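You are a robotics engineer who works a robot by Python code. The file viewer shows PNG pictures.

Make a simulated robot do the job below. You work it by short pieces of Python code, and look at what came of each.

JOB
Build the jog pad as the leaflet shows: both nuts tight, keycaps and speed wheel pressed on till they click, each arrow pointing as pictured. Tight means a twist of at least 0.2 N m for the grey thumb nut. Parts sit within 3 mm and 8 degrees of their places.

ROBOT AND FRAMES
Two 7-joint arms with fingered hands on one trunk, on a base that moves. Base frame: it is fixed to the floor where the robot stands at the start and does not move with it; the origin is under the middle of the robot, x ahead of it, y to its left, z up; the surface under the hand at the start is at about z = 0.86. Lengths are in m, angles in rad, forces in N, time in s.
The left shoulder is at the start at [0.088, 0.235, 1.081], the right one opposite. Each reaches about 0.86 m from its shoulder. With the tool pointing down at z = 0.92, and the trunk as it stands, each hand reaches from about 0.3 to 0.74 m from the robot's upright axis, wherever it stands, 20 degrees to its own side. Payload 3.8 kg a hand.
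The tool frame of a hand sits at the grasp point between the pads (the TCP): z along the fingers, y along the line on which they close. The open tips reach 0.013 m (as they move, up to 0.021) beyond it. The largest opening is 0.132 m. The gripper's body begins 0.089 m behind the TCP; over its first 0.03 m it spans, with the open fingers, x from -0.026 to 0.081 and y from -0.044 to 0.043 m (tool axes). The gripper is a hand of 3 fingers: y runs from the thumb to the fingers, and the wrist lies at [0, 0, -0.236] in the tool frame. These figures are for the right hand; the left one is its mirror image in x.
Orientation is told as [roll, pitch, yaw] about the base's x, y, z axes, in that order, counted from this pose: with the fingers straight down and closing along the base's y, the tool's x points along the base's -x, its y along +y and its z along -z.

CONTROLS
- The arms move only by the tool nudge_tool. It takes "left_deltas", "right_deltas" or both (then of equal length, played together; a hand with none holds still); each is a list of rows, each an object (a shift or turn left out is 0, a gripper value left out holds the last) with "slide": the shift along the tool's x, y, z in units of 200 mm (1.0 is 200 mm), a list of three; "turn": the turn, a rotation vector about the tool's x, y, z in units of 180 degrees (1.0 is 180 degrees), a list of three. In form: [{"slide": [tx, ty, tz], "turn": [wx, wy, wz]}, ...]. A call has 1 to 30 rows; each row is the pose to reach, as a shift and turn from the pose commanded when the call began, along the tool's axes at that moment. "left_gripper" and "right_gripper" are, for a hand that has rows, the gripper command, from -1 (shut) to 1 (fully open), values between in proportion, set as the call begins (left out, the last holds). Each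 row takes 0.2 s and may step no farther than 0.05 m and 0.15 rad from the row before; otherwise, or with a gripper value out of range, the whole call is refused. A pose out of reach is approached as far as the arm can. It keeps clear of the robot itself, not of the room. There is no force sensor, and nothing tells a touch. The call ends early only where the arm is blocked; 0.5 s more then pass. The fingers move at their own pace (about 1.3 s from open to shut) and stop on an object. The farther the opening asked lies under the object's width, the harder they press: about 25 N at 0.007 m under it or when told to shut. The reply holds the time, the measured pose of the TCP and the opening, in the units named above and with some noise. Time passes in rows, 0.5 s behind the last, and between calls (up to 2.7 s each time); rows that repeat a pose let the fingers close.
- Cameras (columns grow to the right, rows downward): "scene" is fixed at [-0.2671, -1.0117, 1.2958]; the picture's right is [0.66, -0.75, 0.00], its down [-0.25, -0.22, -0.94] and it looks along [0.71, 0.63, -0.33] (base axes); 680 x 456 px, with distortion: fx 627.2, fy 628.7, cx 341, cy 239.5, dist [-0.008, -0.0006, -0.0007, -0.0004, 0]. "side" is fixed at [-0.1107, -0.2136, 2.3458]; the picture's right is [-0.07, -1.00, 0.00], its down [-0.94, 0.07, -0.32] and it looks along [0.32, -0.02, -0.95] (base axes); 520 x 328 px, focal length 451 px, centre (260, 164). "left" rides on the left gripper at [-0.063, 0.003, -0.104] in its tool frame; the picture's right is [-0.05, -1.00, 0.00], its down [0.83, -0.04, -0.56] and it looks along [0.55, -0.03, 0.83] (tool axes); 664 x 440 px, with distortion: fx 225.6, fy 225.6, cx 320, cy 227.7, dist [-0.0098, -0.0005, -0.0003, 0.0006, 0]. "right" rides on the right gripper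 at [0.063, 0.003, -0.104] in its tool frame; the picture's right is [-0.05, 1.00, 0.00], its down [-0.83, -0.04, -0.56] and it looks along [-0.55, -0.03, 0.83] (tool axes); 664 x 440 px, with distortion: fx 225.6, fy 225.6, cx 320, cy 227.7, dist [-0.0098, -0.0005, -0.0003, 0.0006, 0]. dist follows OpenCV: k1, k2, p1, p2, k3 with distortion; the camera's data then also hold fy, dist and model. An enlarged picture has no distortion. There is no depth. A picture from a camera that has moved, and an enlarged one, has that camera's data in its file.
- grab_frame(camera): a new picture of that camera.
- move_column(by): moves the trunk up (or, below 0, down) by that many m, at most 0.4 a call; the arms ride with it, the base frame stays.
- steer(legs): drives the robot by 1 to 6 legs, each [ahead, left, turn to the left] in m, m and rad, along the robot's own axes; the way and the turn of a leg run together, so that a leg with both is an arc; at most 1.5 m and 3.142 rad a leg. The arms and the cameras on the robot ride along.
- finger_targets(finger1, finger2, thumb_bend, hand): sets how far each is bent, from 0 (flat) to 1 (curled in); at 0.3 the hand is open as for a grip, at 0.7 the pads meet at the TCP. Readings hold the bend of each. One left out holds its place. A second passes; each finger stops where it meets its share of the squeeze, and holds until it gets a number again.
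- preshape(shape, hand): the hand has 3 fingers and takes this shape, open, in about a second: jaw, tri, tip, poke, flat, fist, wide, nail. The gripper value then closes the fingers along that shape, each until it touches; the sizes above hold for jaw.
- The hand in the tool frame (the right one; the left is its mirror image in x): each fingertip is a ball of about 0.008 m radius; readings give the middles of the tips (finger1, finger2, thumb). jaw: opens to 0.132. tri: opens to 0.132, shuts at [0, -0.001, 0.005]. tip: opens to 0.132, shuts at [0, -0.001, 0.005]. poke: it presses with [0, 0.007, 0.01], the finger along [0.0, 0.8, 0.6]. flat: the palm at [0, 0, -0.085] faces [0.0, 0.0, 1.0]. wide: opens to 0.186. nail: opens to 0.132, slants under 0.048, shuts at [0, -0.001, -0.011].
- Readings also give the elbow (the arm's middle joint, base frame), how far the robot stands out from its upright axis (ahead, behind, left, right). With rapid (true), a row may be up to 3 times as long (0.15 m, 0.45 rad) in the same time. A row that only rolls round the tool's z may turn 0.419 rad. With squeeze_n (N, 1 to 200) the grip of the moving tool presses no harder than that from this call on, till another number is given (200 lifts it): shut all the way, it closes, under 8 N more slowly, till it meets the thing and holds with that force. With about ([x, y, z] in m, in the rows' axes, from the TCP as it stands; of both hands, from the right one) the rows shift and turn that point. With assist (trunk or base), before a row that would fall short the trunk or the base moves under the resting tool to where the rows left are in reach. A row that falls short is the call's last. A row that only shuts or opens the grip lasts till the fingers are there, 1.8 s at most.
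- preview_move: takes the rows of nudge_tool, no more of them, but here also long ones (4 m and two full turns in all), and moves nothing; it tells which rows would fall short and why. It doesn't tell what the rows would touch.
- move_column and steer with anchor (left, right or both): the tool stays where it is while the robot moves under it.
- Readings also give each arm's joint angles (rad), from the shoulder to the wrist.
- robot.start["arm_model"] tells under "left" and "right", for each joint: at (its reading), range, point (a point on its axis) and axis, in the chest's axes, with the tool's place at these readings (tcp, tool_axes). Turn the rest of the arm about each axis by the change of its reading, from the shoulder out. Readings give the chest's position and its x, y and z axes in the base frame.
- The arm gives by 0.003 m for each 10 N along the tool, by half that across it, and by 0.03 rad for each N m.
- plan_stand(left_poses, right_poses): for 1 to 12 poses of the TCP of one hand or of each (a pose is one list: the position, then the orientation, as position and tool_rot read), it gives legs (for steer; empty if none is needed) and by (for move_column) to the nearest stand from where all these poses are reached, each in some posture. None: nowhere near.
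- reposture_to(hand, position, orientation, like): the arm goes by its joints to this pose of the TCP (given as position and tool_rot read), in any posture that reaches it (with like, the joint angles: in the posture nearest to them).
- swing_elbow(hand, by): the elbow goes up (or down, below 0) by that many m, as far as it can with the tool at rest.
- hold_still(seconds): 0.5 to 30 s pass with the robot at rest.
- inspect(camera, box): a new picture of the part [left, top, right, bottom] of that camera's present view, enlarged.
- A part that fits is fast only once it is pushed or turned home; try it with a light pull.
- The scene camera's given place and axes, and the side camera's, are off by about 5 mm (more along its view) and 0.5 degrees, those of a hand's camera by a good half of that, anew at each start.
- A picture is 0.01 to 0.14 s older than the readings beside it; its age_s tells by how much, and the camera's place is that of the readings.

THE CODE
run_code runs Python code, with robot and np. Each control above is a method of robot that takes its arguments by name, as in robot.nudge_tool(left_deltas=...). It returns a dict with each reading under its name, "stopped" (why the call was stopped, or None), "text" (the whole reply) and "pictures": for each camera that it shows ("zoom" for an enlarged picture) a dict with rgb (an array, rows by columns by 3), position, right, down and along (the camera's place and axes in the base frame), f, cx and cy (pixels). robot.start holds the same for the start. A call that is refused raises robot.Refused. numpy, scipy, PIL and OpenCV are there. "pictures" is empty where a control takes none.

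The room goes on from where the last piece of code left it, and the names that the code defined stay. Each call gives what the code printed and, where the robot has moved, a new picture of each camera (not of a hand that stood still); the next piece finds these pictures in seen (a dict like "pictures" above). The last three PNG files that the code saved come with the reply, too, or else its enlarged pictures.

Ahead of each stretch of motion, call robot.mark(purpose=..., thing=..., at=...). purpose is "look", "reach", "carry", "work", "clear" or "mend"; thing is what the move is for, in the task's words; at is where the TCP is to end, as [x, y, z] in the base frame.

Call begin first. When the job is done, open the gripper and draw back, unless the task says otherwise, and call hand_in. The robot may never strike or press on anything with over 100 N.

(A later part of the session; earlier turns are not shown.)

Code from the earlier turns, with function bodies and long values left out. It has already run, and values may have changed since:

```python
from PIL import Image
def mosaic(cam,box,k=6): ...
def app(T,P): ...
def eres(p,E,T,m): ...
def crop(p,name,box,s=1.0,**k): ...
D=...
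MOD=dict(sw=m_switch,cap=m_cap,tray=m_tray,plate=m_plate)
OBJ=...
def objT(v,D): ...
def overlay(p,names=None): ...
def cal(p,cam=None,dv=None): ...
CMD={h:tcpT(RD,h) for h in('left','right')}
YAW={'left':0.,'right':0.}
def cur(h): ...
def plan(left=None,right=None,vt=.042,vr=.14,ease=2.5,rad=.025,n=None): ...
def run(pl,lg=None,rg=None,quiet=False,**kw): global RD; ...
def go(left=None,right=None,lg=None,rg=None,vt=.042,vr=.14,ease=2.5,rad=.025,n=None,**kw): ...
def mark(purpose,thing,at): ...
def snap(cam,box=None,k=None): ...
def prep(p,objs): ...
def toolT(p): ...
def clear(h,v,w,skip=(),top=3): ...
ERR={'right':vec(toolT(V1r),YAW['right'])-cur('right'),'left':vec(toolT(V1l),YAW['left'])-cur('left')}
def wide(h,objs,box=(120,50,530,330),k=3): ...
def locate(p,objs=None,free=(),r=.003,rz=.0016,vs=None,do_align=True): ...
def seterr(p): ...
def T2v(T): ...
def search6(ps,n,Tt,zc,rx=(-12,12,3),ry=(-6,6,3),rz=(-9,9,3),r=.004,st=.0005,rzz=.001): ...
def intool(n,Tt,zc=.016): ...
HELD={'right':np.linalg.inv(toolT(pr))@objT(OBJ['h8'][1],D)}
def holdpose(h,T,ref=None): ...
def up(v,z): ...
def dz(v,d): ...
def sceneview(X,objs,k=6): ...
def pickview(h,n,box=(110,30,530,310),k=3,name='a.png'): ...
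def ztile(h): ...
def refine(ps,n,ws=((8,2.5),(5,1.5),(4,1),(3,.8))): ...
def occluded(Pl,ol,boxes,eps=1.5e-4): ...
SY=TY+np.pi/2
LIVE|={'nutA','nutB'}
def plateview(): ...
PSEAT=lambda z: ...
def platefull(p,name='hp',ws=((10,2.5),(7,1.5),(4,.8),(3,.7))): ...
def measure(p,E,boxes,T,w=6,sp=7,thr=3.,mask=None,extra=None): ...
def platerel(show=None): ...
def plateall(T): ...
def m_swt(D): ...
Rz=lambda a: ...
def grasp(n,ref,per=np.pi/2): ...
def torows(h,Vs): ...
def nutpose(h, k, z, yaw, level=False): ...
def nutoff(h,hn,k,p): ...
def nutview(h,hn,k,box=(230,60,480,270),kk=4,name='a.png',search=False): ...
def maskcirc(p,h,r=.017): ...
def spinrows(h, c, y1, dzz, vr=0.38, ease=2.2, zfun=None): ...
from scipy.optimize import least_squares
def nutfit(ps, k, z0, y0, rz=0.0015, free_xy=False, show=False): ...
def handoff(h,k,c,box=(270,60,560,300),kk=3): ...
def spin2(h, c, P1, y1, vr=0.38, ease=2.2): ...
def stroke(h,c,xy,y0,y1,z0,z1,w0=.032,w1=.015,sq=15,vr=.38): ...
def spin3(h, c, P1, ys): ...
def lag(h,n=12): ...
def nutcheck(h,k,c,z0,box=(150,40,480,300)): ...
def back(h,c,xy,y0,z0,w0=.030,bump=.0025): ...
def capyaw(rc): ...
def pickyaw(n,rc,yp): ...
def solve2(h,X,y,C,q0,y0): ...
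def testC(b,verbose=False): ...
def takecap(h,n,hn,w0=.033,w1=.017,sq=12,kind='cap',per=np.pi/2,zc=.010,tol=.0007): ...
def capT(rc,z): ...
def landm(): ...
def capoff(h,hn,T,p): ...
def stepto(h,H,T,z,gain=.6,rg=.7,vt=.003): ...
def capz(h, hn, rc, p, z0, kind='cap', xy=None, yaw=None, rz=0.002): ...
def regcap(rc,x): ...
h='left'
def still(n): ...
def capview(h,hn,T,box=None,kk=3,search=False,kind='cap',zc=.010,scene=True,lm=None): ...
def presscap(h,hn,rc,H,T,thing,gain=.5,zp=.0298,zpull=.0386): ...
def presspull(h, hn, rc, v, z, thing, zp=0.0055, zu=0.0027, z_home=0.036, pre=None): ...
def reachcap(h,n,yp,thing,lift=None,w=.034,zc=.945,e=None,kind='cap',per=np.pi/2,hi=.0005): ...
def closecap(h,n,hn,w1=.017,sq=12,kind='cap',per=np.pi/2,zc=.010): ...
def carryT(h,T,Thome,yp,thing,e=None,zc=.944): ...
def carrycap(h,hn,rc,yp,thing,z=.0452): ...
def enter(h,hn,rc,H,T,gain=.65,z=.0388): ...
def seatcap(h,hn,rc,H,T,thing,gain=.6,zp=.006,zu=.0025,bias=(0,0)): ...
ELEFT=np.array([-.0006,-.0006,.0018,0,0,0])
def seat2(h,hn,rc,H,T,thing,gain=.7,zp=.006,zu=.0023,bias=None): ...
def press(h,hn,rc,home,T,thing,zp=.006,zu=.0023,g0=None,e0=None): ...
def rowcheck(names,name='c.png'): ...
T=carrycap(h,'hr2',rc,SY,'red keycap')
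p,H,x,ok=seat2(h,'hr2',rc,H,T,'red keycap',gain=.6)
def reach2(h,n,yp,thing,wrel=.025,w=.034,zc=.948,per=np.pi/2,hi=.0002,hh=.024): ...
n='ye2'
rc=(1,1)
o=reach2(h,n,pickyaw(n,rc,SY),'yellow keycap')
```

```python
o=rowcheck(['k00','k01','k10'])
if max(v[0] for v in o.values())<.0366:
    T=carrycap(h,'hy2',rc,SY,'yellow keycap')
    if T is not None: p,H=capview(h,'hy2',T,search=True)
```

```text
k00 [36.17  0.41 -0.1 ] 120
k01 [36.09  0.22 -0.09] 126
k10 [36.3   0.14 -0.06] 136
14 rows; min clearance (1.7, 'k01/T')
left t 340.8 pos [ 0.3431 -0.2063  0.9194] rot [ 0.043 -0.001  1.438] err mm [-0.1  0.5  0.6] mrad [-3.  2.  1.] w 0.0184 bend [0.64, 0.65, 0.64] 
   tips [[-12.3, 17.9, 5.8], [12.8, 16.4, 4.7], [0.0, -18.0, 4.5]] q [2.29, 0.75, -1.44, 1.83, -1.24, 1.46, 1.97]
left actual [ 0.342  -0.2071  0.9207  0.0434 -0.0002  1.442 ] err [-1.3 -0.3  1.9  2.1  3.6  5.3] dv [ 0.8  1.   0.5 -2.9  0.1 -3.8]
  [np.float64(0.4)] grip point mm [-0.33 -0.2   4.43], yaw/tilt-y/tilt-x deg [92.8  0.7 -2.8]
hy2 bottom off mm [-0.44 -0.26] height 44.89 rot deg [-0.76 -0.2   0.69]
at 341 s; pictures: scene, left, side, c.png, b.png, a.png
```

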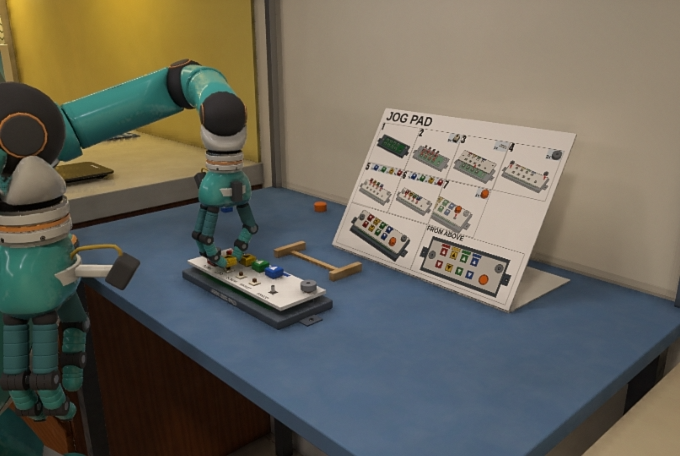

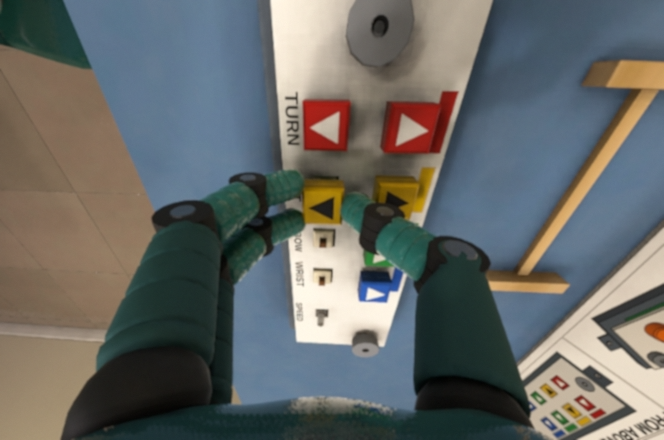

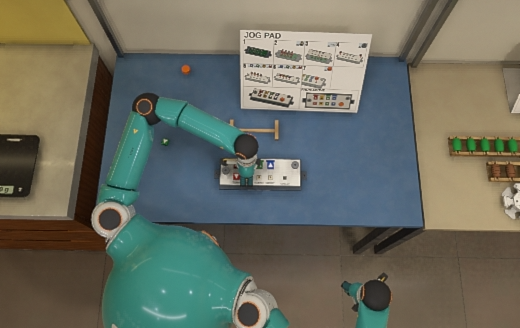

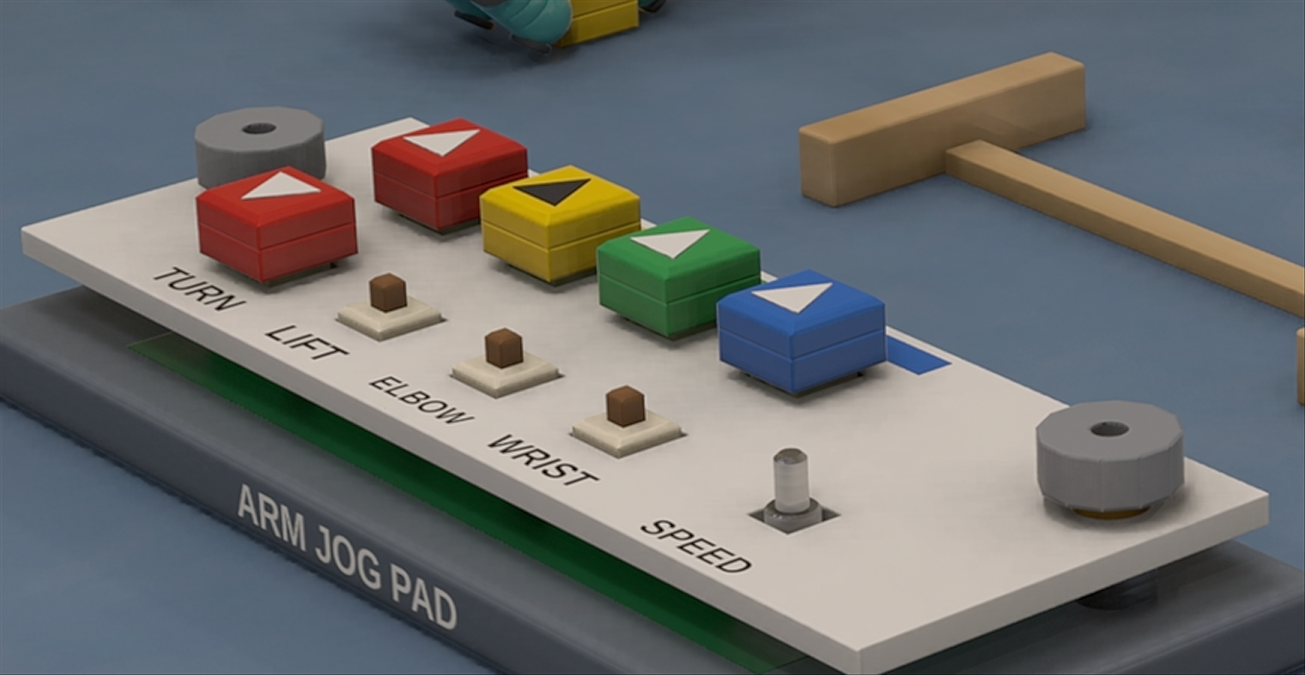

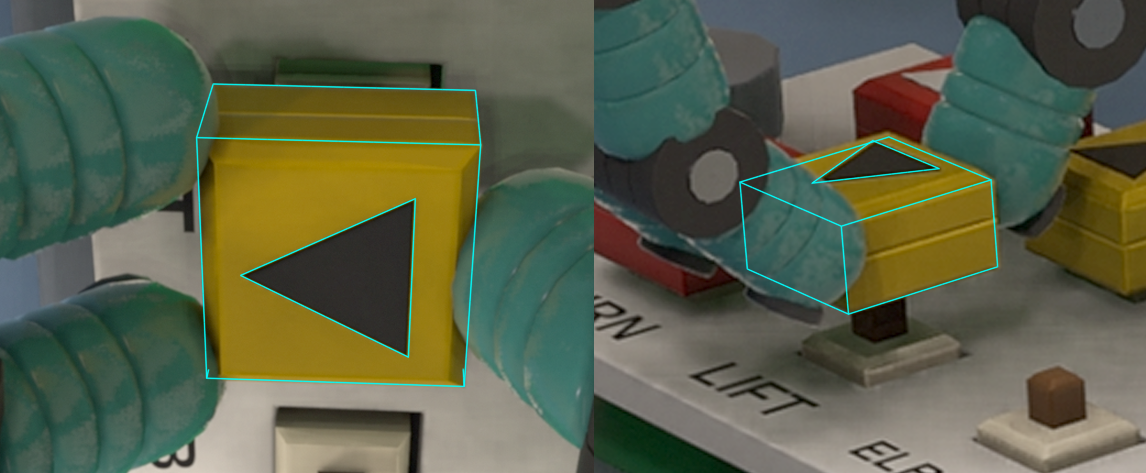

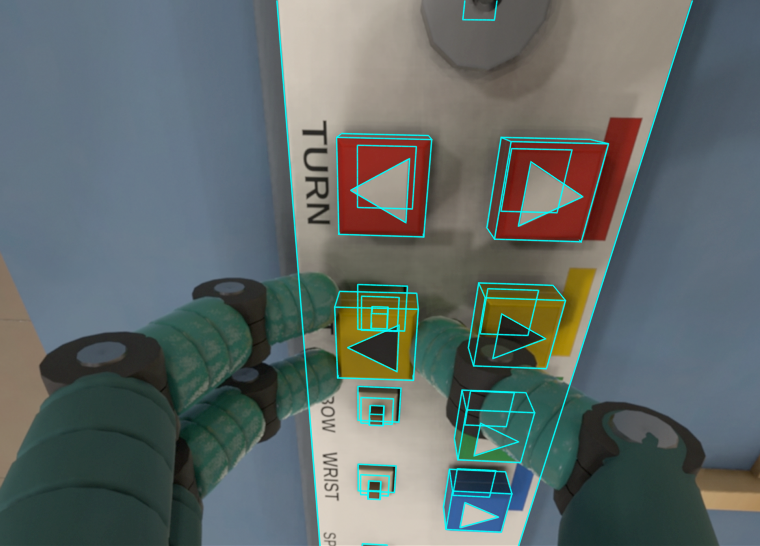

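```python
p,H,x,ok=seat2(h,'hy2',rc,H,T,'yellow keycap',gain=.6,bias=np.array([0,-.0001])); print(ok)
```

```text
left t 342.1 pos [ 0.3433 -0.2055  0.9146] rot [ 0.05  -0.009  1.427] err mm [-0.2  1.3  1.2] mrad [ 1.  6. -5.] w 0.0184 bend [0.64, 0.65, 0.64] 
   tips [[-12.3, 17.9, 5.8], [12.8, 16.4, 4.7], [0.0, -18.0, 4.5]] q [2.28, 0.75, -1.44, 1.82, -1.24, 1.46, 1.96]
left actual [ 0.3427 -0.2072  0.9152  0.0497 -0.0054  1.4333] err [-0.9 -0.4  1.8  6.2  3.4  1.4] dv [ 1.  -0.1  0.8 -1.4  0.5 -3.6]
  [np.float64(0.38)] grip point mm [-0.32 -0.22  4.44], yaw/tilt-y/tilt-x deg [92.9  0.7 -3.1]
hy2 bottom off mm [ 0.25 -0.13] height 39.41 rot deg [-0.39 -0.18  0.3 ]
  on stem: z 39.43 dyaw 0.2 dxy [ 0.2  -0.15] | hand z 53.85 cmd 52.01
left t 344.3 pos [ 0.3432 -0.2052  0.9122] rot [ 0.05  -0.007  1.428] err mm [-0.3  1.6  0. ] mrad [-1.  7. -4.] w 0.019 bend [0.65, 0.65, 0.64] 
   tips [[-11.7, 16.7, 4.2], [12.8, 16.4, 4.7], [0.0, -18.0, 4.5]] q [2.27, 0.75, -1.45, 1.82, -1.25, 1.45, 1.96]
left actual [ 0.3424 -0.2071  0.9125  0.0502 -0.0081  1.4324] err [-1.1 -0.4  0.3  6.8  0.7  0.5] dv [ 1.   1.2  2.  -2.5  1.  -3.5]
  [np.float64(0.51)] grip point mm [-0.35 -0.26  4.77], yaw/tilt-y/tilt-x deg [92.2  0.  -3.5]
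hy2 bottom off mm [0.1  0.08] height 36.36 rot deg [ 0.33 -0.71 -0.42]
  on stem: z 36.31 dyaw -0.8 dxy [-0.04 -0.09] | hand z 51.13 cmd 50.81
  pull: fingers stretched 0.34 arm held back 1.6
True
at 344 s; pictures: scene, left, side, b.png, a.png
```

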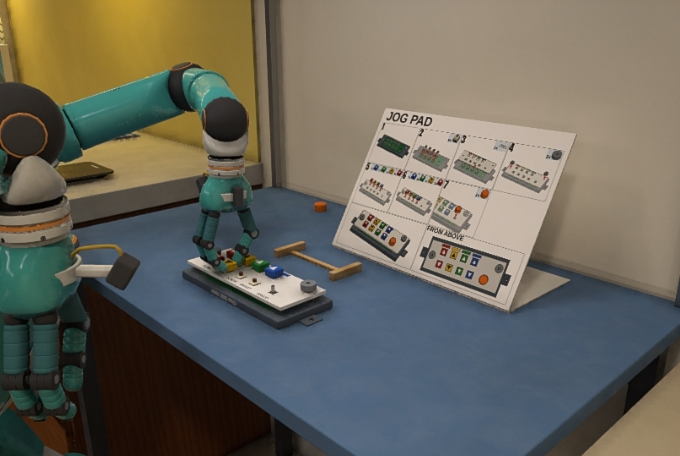

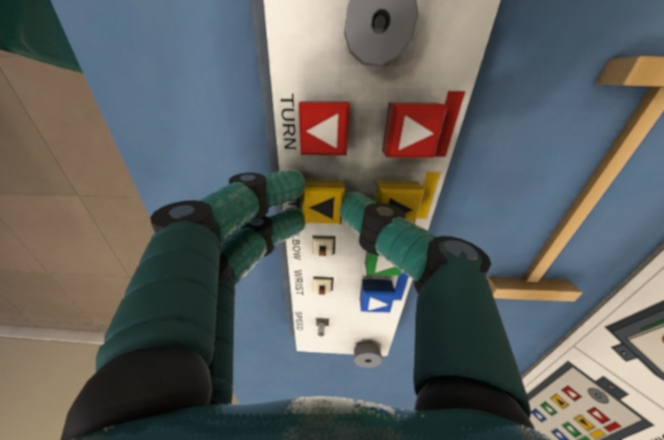

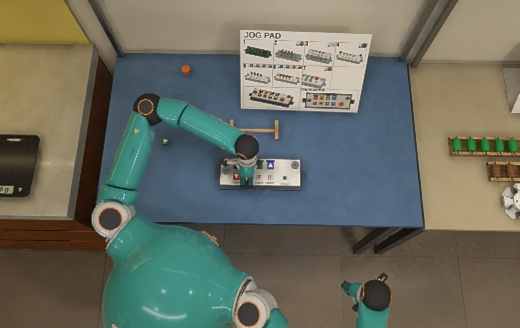

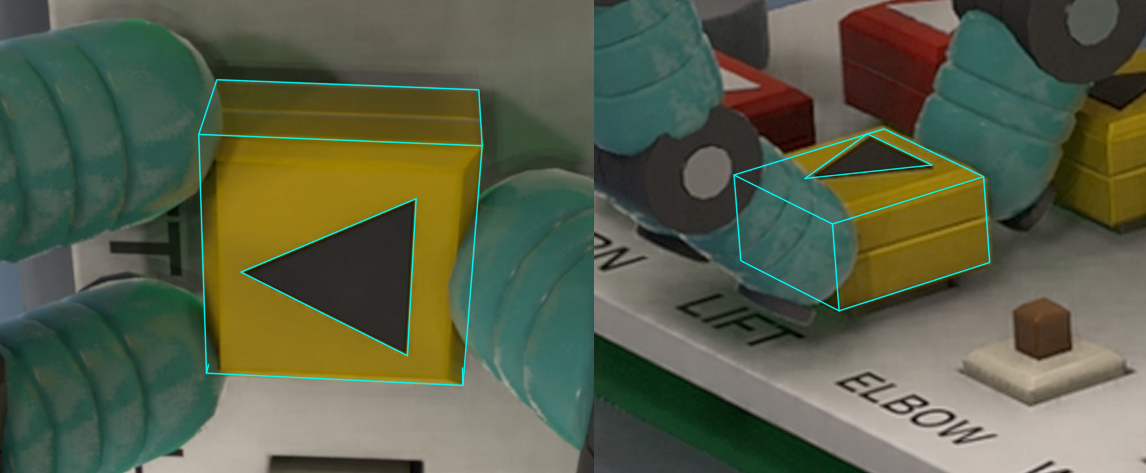

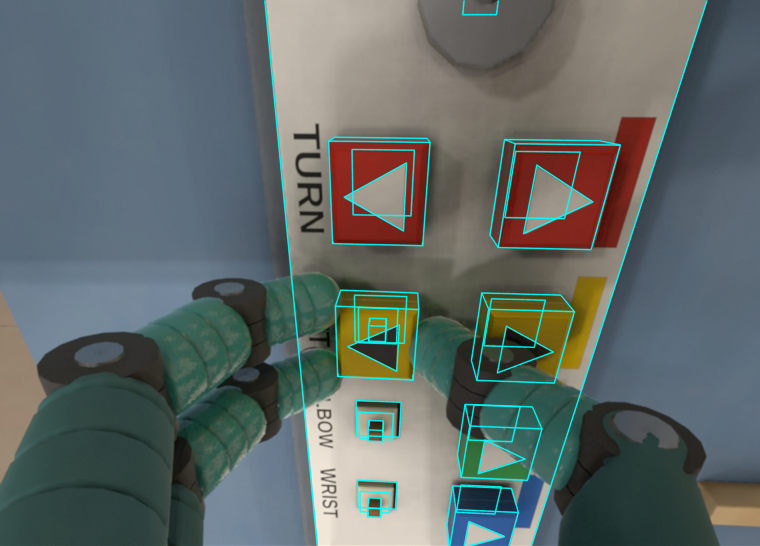

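```python
regcap(rc,x); ELEFT=np.array([-.0008,-.0006,.0019,0,0,0])
n='gr1'; rc=(1,2)
o=reach2(h,n,pickyaw(n,rc,SY),'green keycap')
if o: zz=closecap(h,n,'hg1')
o=rowcheck(['k01','k10','k11'])
```

```text
gr1 yaw 70.8 clear [(-0.1, 'table'), (116.5, 'bl2/T'), (193.3, 'plate/F')]
14 rows; clearance on the way [(-2.8, 'k01/T'), (-1.0, 'k01/T'), (2.3, 'k01/T'), (15.7, 'k01/T'), (23.2, 'k00/T'), (23.6, 'nutL/F')] (22.2, 'table')
left t 347.5 pos [0.5055 0.0749 0.8984] rot [0.034 0.003 1.237] err mm [ 0.5 -0.7  0.2] mrad [-2.  3.  1.] w 0.0247 bend [0.62, 0.62, 0.62] 
   tips [[-12.3, 20.7, 5.2], [12.2, 21.5, 5.9], [-0.1, -21.2, 4.6]] q [1.98, 1.72, -1.39, 2.18, -1.3, 1.48, 1.12]
left actual [0.5063 0.0751 0.9006 0.0321 0.0023 1.239 ] err [ 1.3 -0.5  2.4  0.7  2.3  2.8] dv [ 0.5  0.3 -0.  -0.9  0.5  0.2]
  fit gr1 (122, 122, np.float64(0.31)) align (array([ 0.0006, -0.0002,  0.0008]), np.float64(2.6963466550851316))
left t 348.8 pos [0.5043 0.077  0.8746] rot [0.032 0.001 1.239] err mm [0.3 1.5 0.7] mrad [-1.  1.  3.] w 0.033 bend [0.6, 0.6, 0.6] 
   tips [[-11.7, 25.0, 5.8], [11.5, 25.5, 6.6], [0.6, -25.5, 3.8]] q [1.92, 1.71, -1.41, 2.2, -1.35, 1.43, 1.14]
left actual [0.5037 0.0749 0.8759 0.0296 0.0016 1.2402] err [-0.2 -0.7  2.  -1.9  1.6  4. ] dv [ 0.6  0.6  0.3 -0.6  0.1  0.8]
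left to grasp, tool axes mm/mrad [-0.3 -0.4 -0.  -1.9 -1.7  3.9]
left t 349.7 pos [0.5044 0.0763 0.8755] rot [0.032 0.001 1.239] err mm [0.4 0.8 1.6] mrad [-1.  1.  3.] w 0.0212 bend [0.66, 0.65, 0.63] 
   tips [[-11.4, 16.5, 5.5], [12.5, 15.7, 4.1], [-0.5, -19.2, 2.7]] q [1.92, 1.71, -1.41, 2.2, -1.36, 1.43, 1.14]
left hg1 [np.float64(0.43)] grip point mm [-0.78 -0.96  2.91], yaw/tilt-y/tilt-x deg [89.2 -1.  -2.7]
k01 [36.12  0.17 -0.08] 126
k10 [36.19  0.2  -0.07] 121
k11 [35.97  0.23 -0.06] 137
at 350 s; pictures: scene, left, side, a.png, b.png, c.png
```

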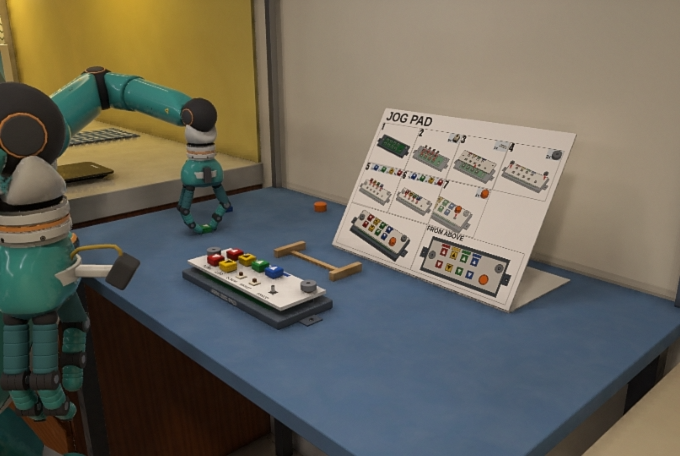

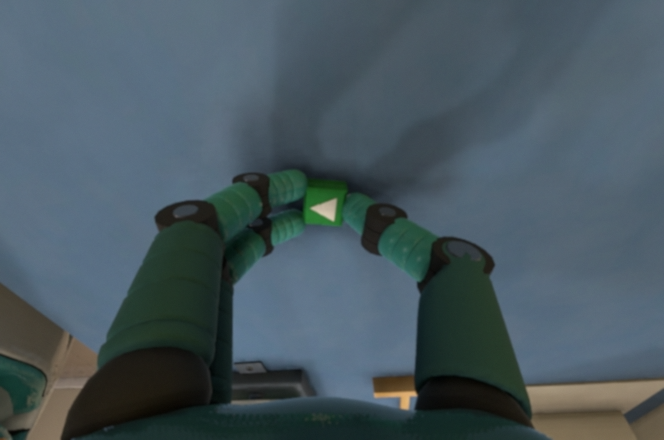

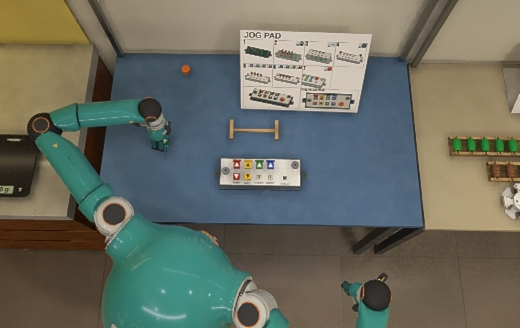

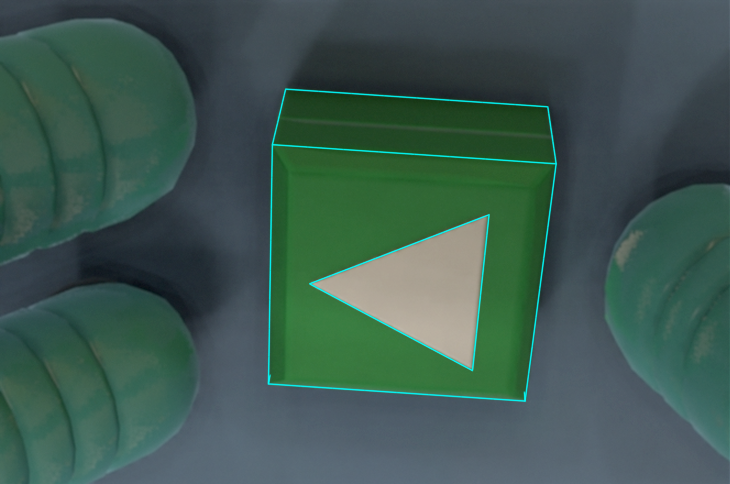

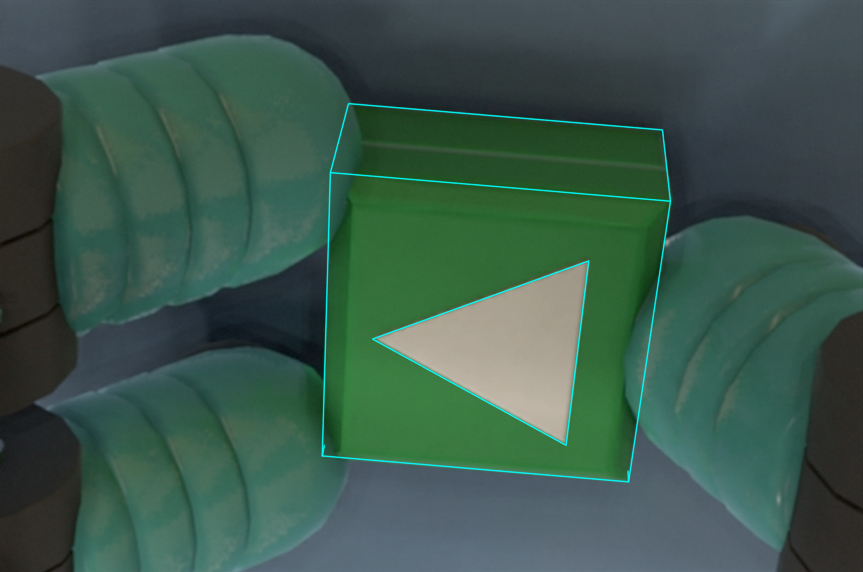

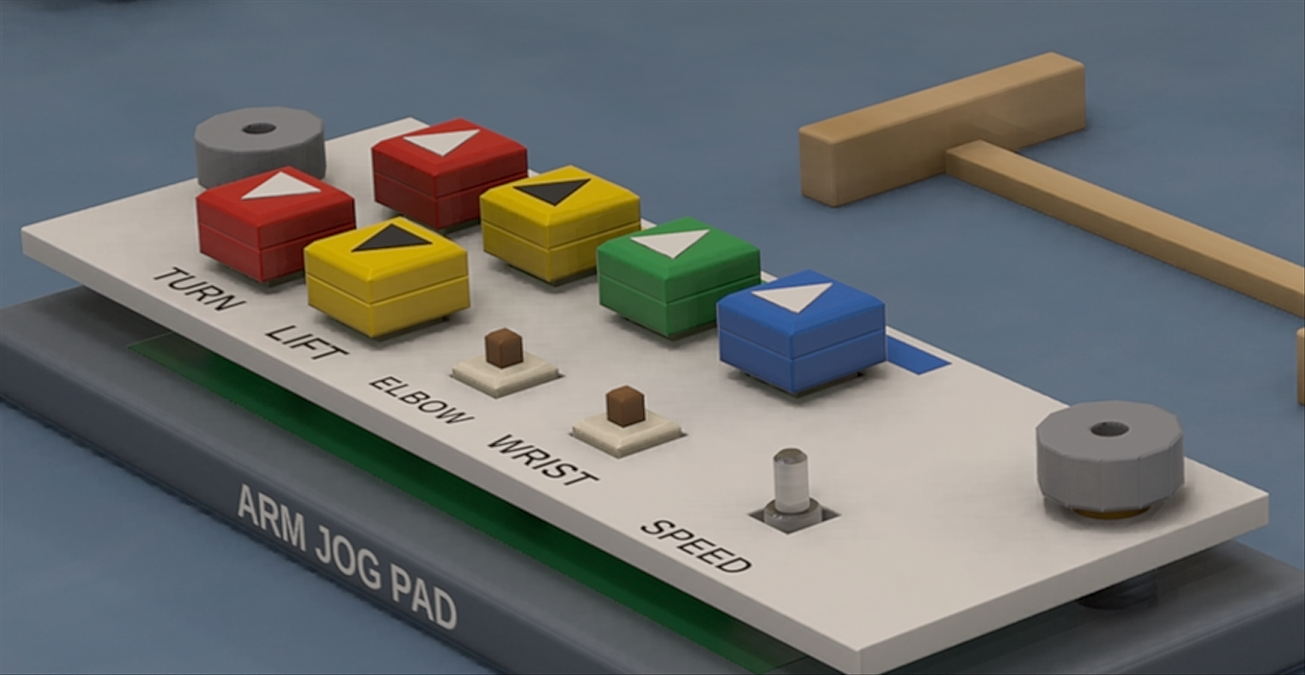

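```python
T=carrycap(h,'hg1',rc,SY,'green keycap')
if T is not None: p,H=capview(h,'hg1',T,search=True)
```

```text
16 rows; min clearance (2.2, 'k02/T')
left t 353.4 pos [ 0.34   -0.2444  0.9179] rot [0.037 0.007 1.491] err mm [ 1.1  0.3 -0.2] mrad [-1.  0. -2.] w 0.021 bend [0.66, 0.66, 0.63] 
   tips [[-12.0, 15.3, 6.0], [12.5, 15.7, 4.1], [-0.5, -19.2, 2.7]] q [2.28, 0.64, -1.45, 1.68, -1.26, 1.46, 1.99]
left actual [ 0.3392 -0.2456  0.9191  0.0356  0.0065  1.4957] err [ 0.3 -0.9  1.  -1.2  0.4  2.7] dv [ 0.9  1.1 -0.1 -1.3  1.3 -2.4]
  [np.float64(0.2)] grip point mm [-0.18 -1.18  3.86], yaw/tilt-y/tilt-x deg [88.7 -0.1 -1.9]
hg1 bottom off mm [ 1.23 -0.97] height 43.84 rot deg [-0.22  0.13 -0.28]
at 353 s; pictures: scene, left, side, b.png, a.png
```

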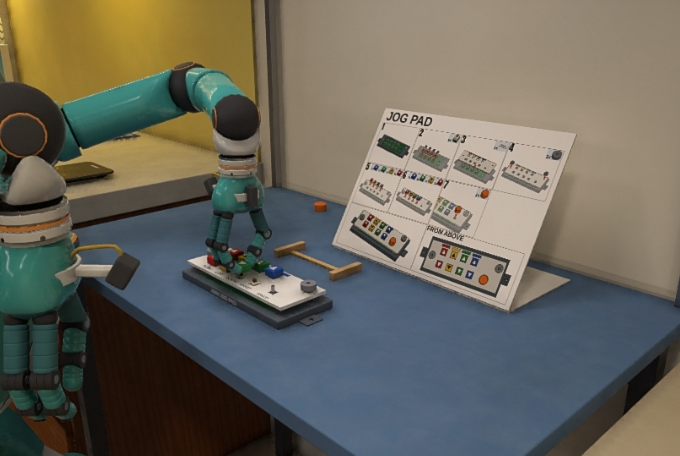

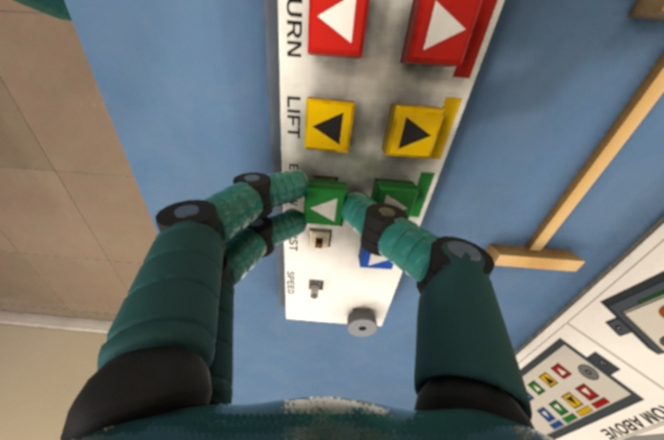

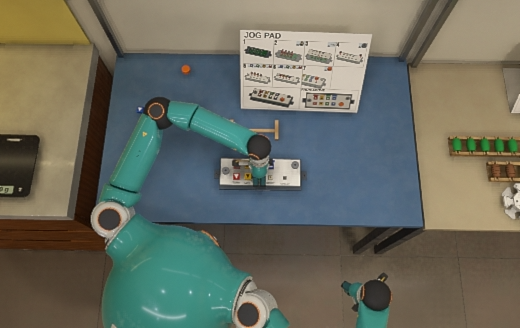

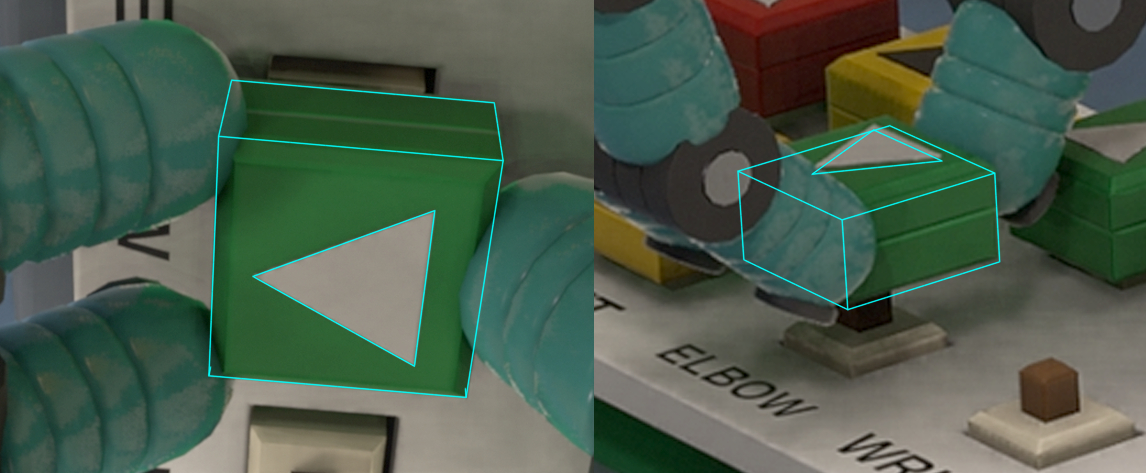

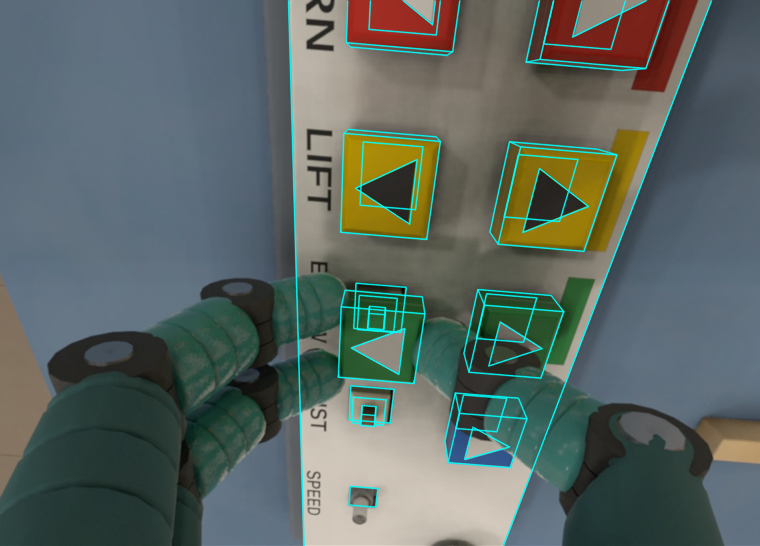

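```python
EPAD=np.array([-.001,-.0005,.002])
def blendH(h,H,k=.5):
    H=H.copy(); H[:3,3]+=k*(EPAD-ERR[h][:3]); ERR[h][2]+=k*(EPAD[2]-ERR[h][2]); return H
p,H,x,ok=seat2(h,'hg1',rc,blendH(h,H),T,'green keycap',gain=.95,bias=np.array([0,-.0001]),zu=.0025); print(ok)
```

```text
left t 354.5 pos [ 0.3379 -0.2427  0.9151] rot [0.037 0.007 1.491] err mm [-0.4  1.3  1.8] mrad [-2.  1. -4.] w 0.021 bend [0.66, 0.66, 0.63] 
   tips [[-12.0, 15.3, 6.0], [12.5, 15.7, 4.1], [-0.5, -19.2, 2.7]] q [2.28, 0.64, -1.45, 1.69, -1.26, 1.45, 2.0]
left actual [ 0.3381 -0.2448  0.9154  0.0378  0.0064  1.4957] err [-0.3 -0.8  2.1  1.9  1.9  0.8] dv [ 0.5 -0.7  0.7 -1.5  1.  -2.4]
  [np.float64(0.29)] grip point mm [-0.74 -1.18  2.91], yaw/tilt-y/tilt-x deg [89.1 -1.1 -3. ]
hg1 bottom off mm [0.34 0.58] height 41.06 rot deg [ 0.65 -0.9   0.08]
  on stem: z 41.04 dyaw -0.3 dxy [0.16 0.4 ] | hand z 54.02 cmd 51.91
NOT ENTERED
False
at 355 s; pictures: scene, left, side, b.png, a.png
```

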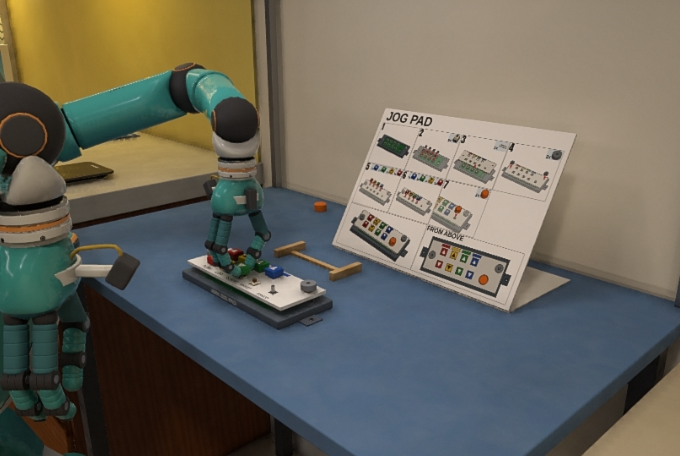

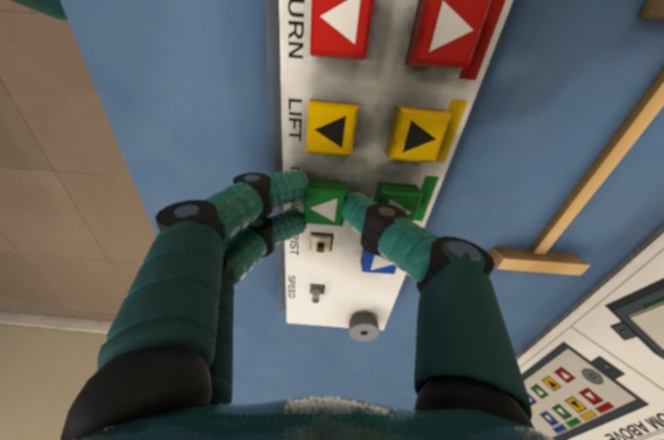

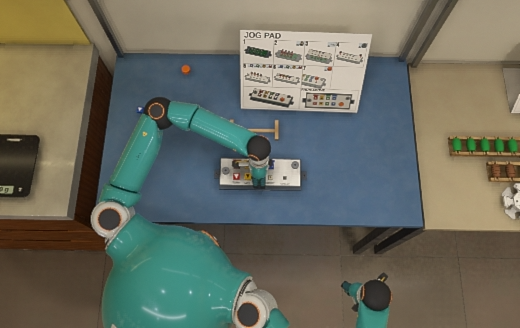

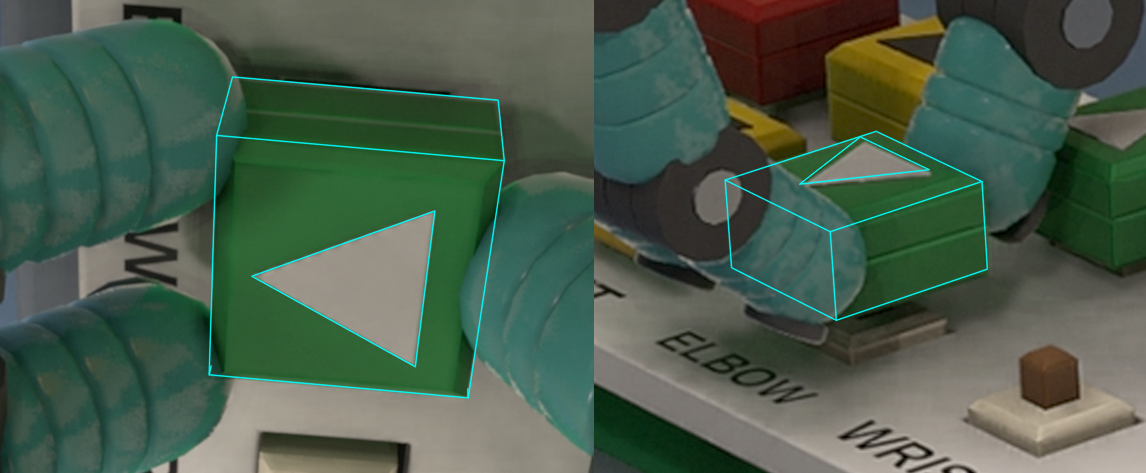

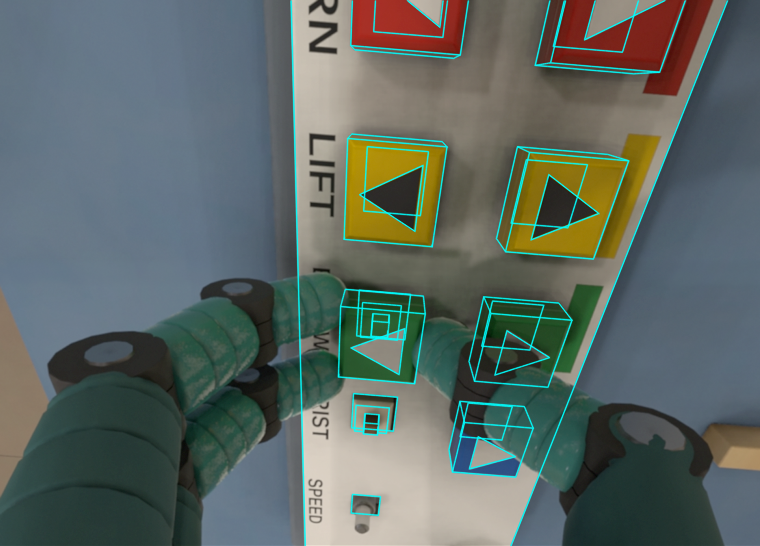

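```python
def capview(h,hn,T,box=None,kk=3,search=False,kind='cap',zc=.010,scene=True,lm=None):
    box=box or (130,30,520,310); lm=lm or landm()
    p=wide(h,lm,box=box,k=kk); maskcirc(p,h); locate(p,r=.003); seterr(p)
    zz=snap(h,ztile(h)); prep(zz,[hn]); zz['dv']=p['dv'].copy(); zz['sig']=2; Tt=toolT(p)
    OBJ[hn]=[kind,T2v(Tt@HELD[h])]
    if search: search6([zz],hn,Tt,zc,rx=(-6,6,3),ry=(-3,3,3),rz=(-6,6,3),r=.0025,st=.00025,rzz=0)
    s=refine([zz],hn,ws=((10,3),(8,2),(5,1.2),(4,.8),(3,.7))); print(' ',s[1],intool(hn,Tt,zc))
    zs=sceneview(objT(OBJ[hn][1],D)[:3,3]+[0,0,.004],[hn]); zs['sig']=.7
    s=refine([zz,zs],hn,ws=((5,1.5),(4,1),(3,.7))); print('  with scene',s[1],intool(hn,Tt,zc))
    HELD[h]=np.linalg.inv(Tt)@objT(OBJ[hn][1],D); H=capoff(h,hn,T,p); p['zs']=zs; p['zz']=zz
    ims=[crop(cal(zz),None,[60,10,600,440],s=1.1,step=0,lines=overlay(cal(zz),[hn])),crop(cal(zs),None,[220,125,460,335],s=2.3,step=0,lines=overlay(cal(zs),[hn]))]
    hh=min(i.shape[0] for i in ims); Image.fromarray(np.hstack([i[:hh] for i in ims])).save('b.png')
    crop(cal(p),'a.png',[0,0,p['rgb'].shape[1],p['rgb'].shape[0]],lines=overlay(cal(p),lm+[hn]),step=0,s=.65); return p,H
p,H=capview(h,'hg1',T); z_n=H[2,3]-D['zt']; c_n=cur(h); g_n=app(HELD[h],[0,0,.01])[2]; e_n=ERR[h][2]
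go(left=[cur(h)+[-.0001,-.0002,-.0017,0,0,0]],n=2)
p,H=capview(h,'hg1',T)
```

```text
left actual [ 0.338  -0.2448  0.9154  0.0378  0.0065  1.4957] err [-0.3 -0.8  2.1  1.9  2.   0.8] dv [ 0.5 -0.7  0.7 -1.6  1.  -2.4]
  [np.float64(0.27)] grip point mm [-0.75 -1.17  2.89], yaw/tilt-y/tilt-x deg [89.  -1.  -2.9]
  with scene [np.float64(0.53), np.float64(0.36)] grip point mm [-0.54 -1.19  3.24], yaw/tilt-y/tilt-x deg [88.9 -1.7 -3.1]
hg1 bottom off mm [0.34 0.38] height 40.73 rot deg [ 1.22 -1.01 -0.06]
left t 355.3 pos [ 0.3393 -0.2435  0.9131] rot [0.037 0.007 1.491] err mm [1.1 0.7 1.5] mrad [-2.  1. -4.] w 0.021 bend [0.66, 0.66, 0.63] 
   tips [[-12.0, 15.3, 6.0], [12.5, 15.7, 4.1], [-0.5, -19.2, 2.7]] q [2.28, 0.64, -1.45, 1.69, -1.26, 1.45, 2.0]
left actual [ 0.338  -0.2448  0.9131  0.0368  0.0078  1.4957] err [-0.2 -0.6  1.6  0.9  3.3  0.7] dv [ 0.8  1.2 -0.3 -3.6  1.3 -3.1]
  [np.float64(0.45)] grip point mm [-0.44 -1.19  3.42], yaw/tilt-y/tilt-x deg [88.4 -0.6 -2.7]
  with scene [np.float64(0.47), np.float64(0.28)] grip point mm [-0.5  -1.19  3.32], yaw/tilt-y/tilt-x deg [88.3 -0.5 -2.5]
hg1 bottom off mm [0.19 0.13] height 38.42 rot deg [ 0.08 -0.35 -0.74]
at 355 s; pictures: scene, side, b.png, a.png
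```

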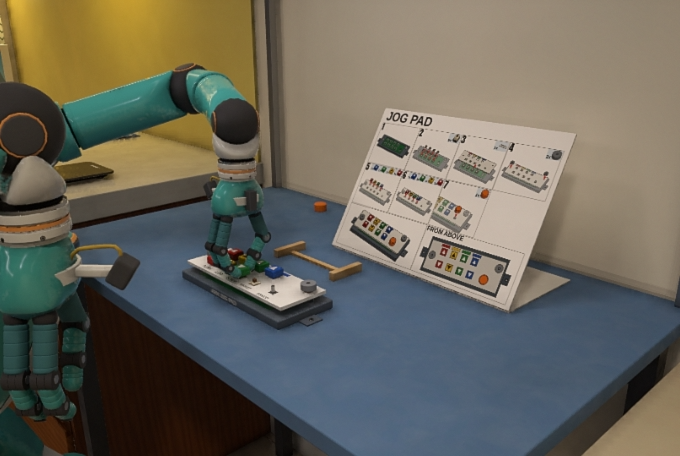

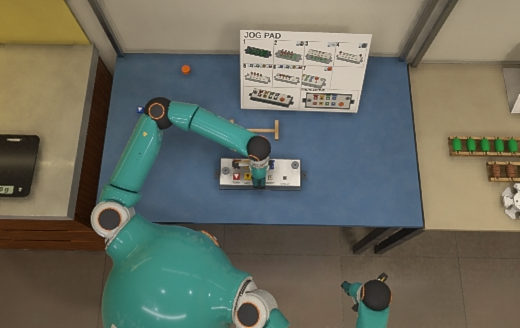

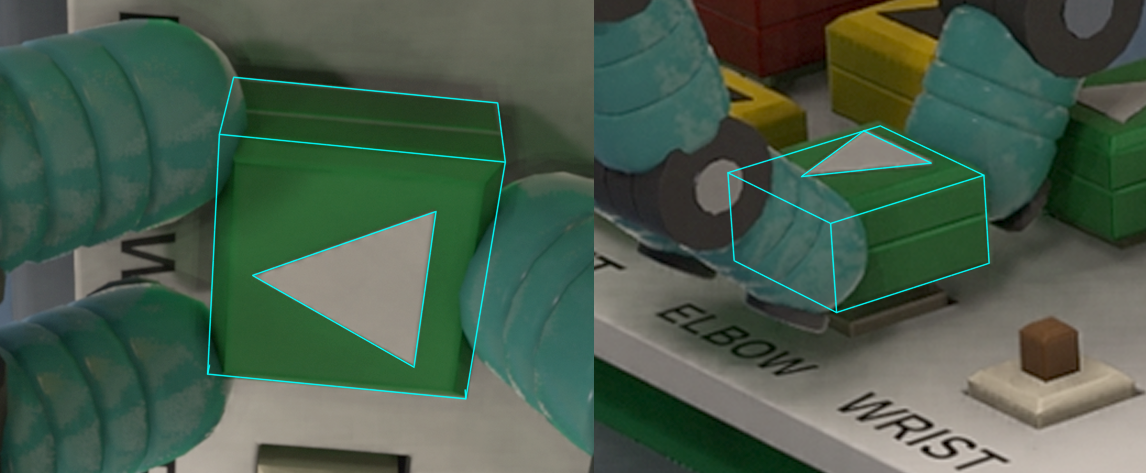

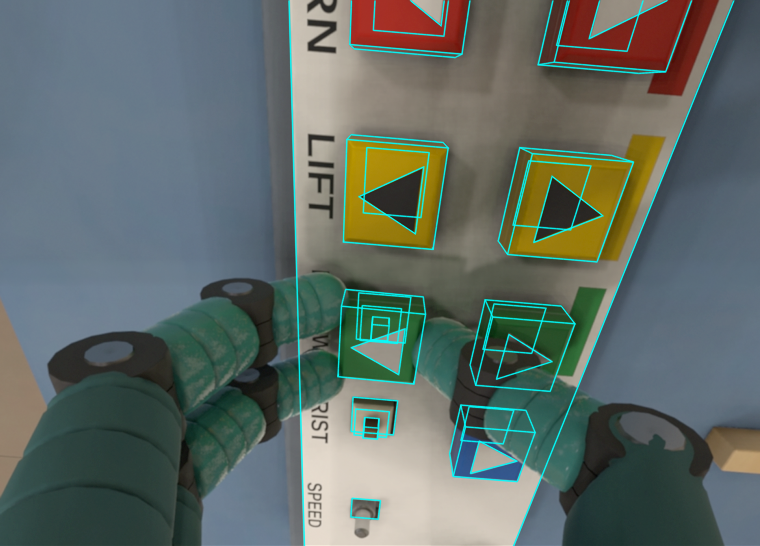

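```python
p,H,x,ok=press(h,'hg1',rc,up(cur(h),D['zt']+.0476),T,'green keycap',zu=.0025,e0=.0019); print(ok)
```

```text
left t 357.5 pos [ 0.3379 -0.2435  0.9102] rot [0.038 0.006 1.491] err mm [-0.3  0.7 -1.3] mrad [-1.  2. -4.] w 0.0211 bend [0.66, 0.66, 0.63] 
   tips [[-12.0, 15.3, 6.0], [12.5, 15.7, 4.1], [-0.5, -18.2, 2.5]] q [2.27, 0.64, -1.45, 1.7, -1.27, 1.45, 2.0]
left actual [ 0.3378 -0.2447  0.9114  0.0365  0.0064  1.4957] err [-0.4 -0.4 -0.1  0.6  1.9  0.7] dv [ 0.9  0.9  0.8 -3.2  0.  -2.5]
  [np.float64(0.29)] grip point mm [-0.09 -1.12  4.44], yaw/tilt-y/tilt-x deg [88.7 -0.2 -2.1]
  with scene [np.float64(0.51), np.float64(1.2)] grip point mm [-0.39 -1.1   3.9 ], yaw/tilt-y/tilt-x deg [88.6  0.  -1.8]
hg1 bottom off mm [-0.23  0.09] height 36.06 rot deg [-0.39  0.3  -0.47]
  on stem: z 35.55 dyaw -0.4 dxy [-0.19 -0.13] | hand z 50.0 cmd 50.1
  pull: fingers stretched 0.58 arm held back 2.0
True
at 358 s; pictures: scene, side, b.png, a.png
```

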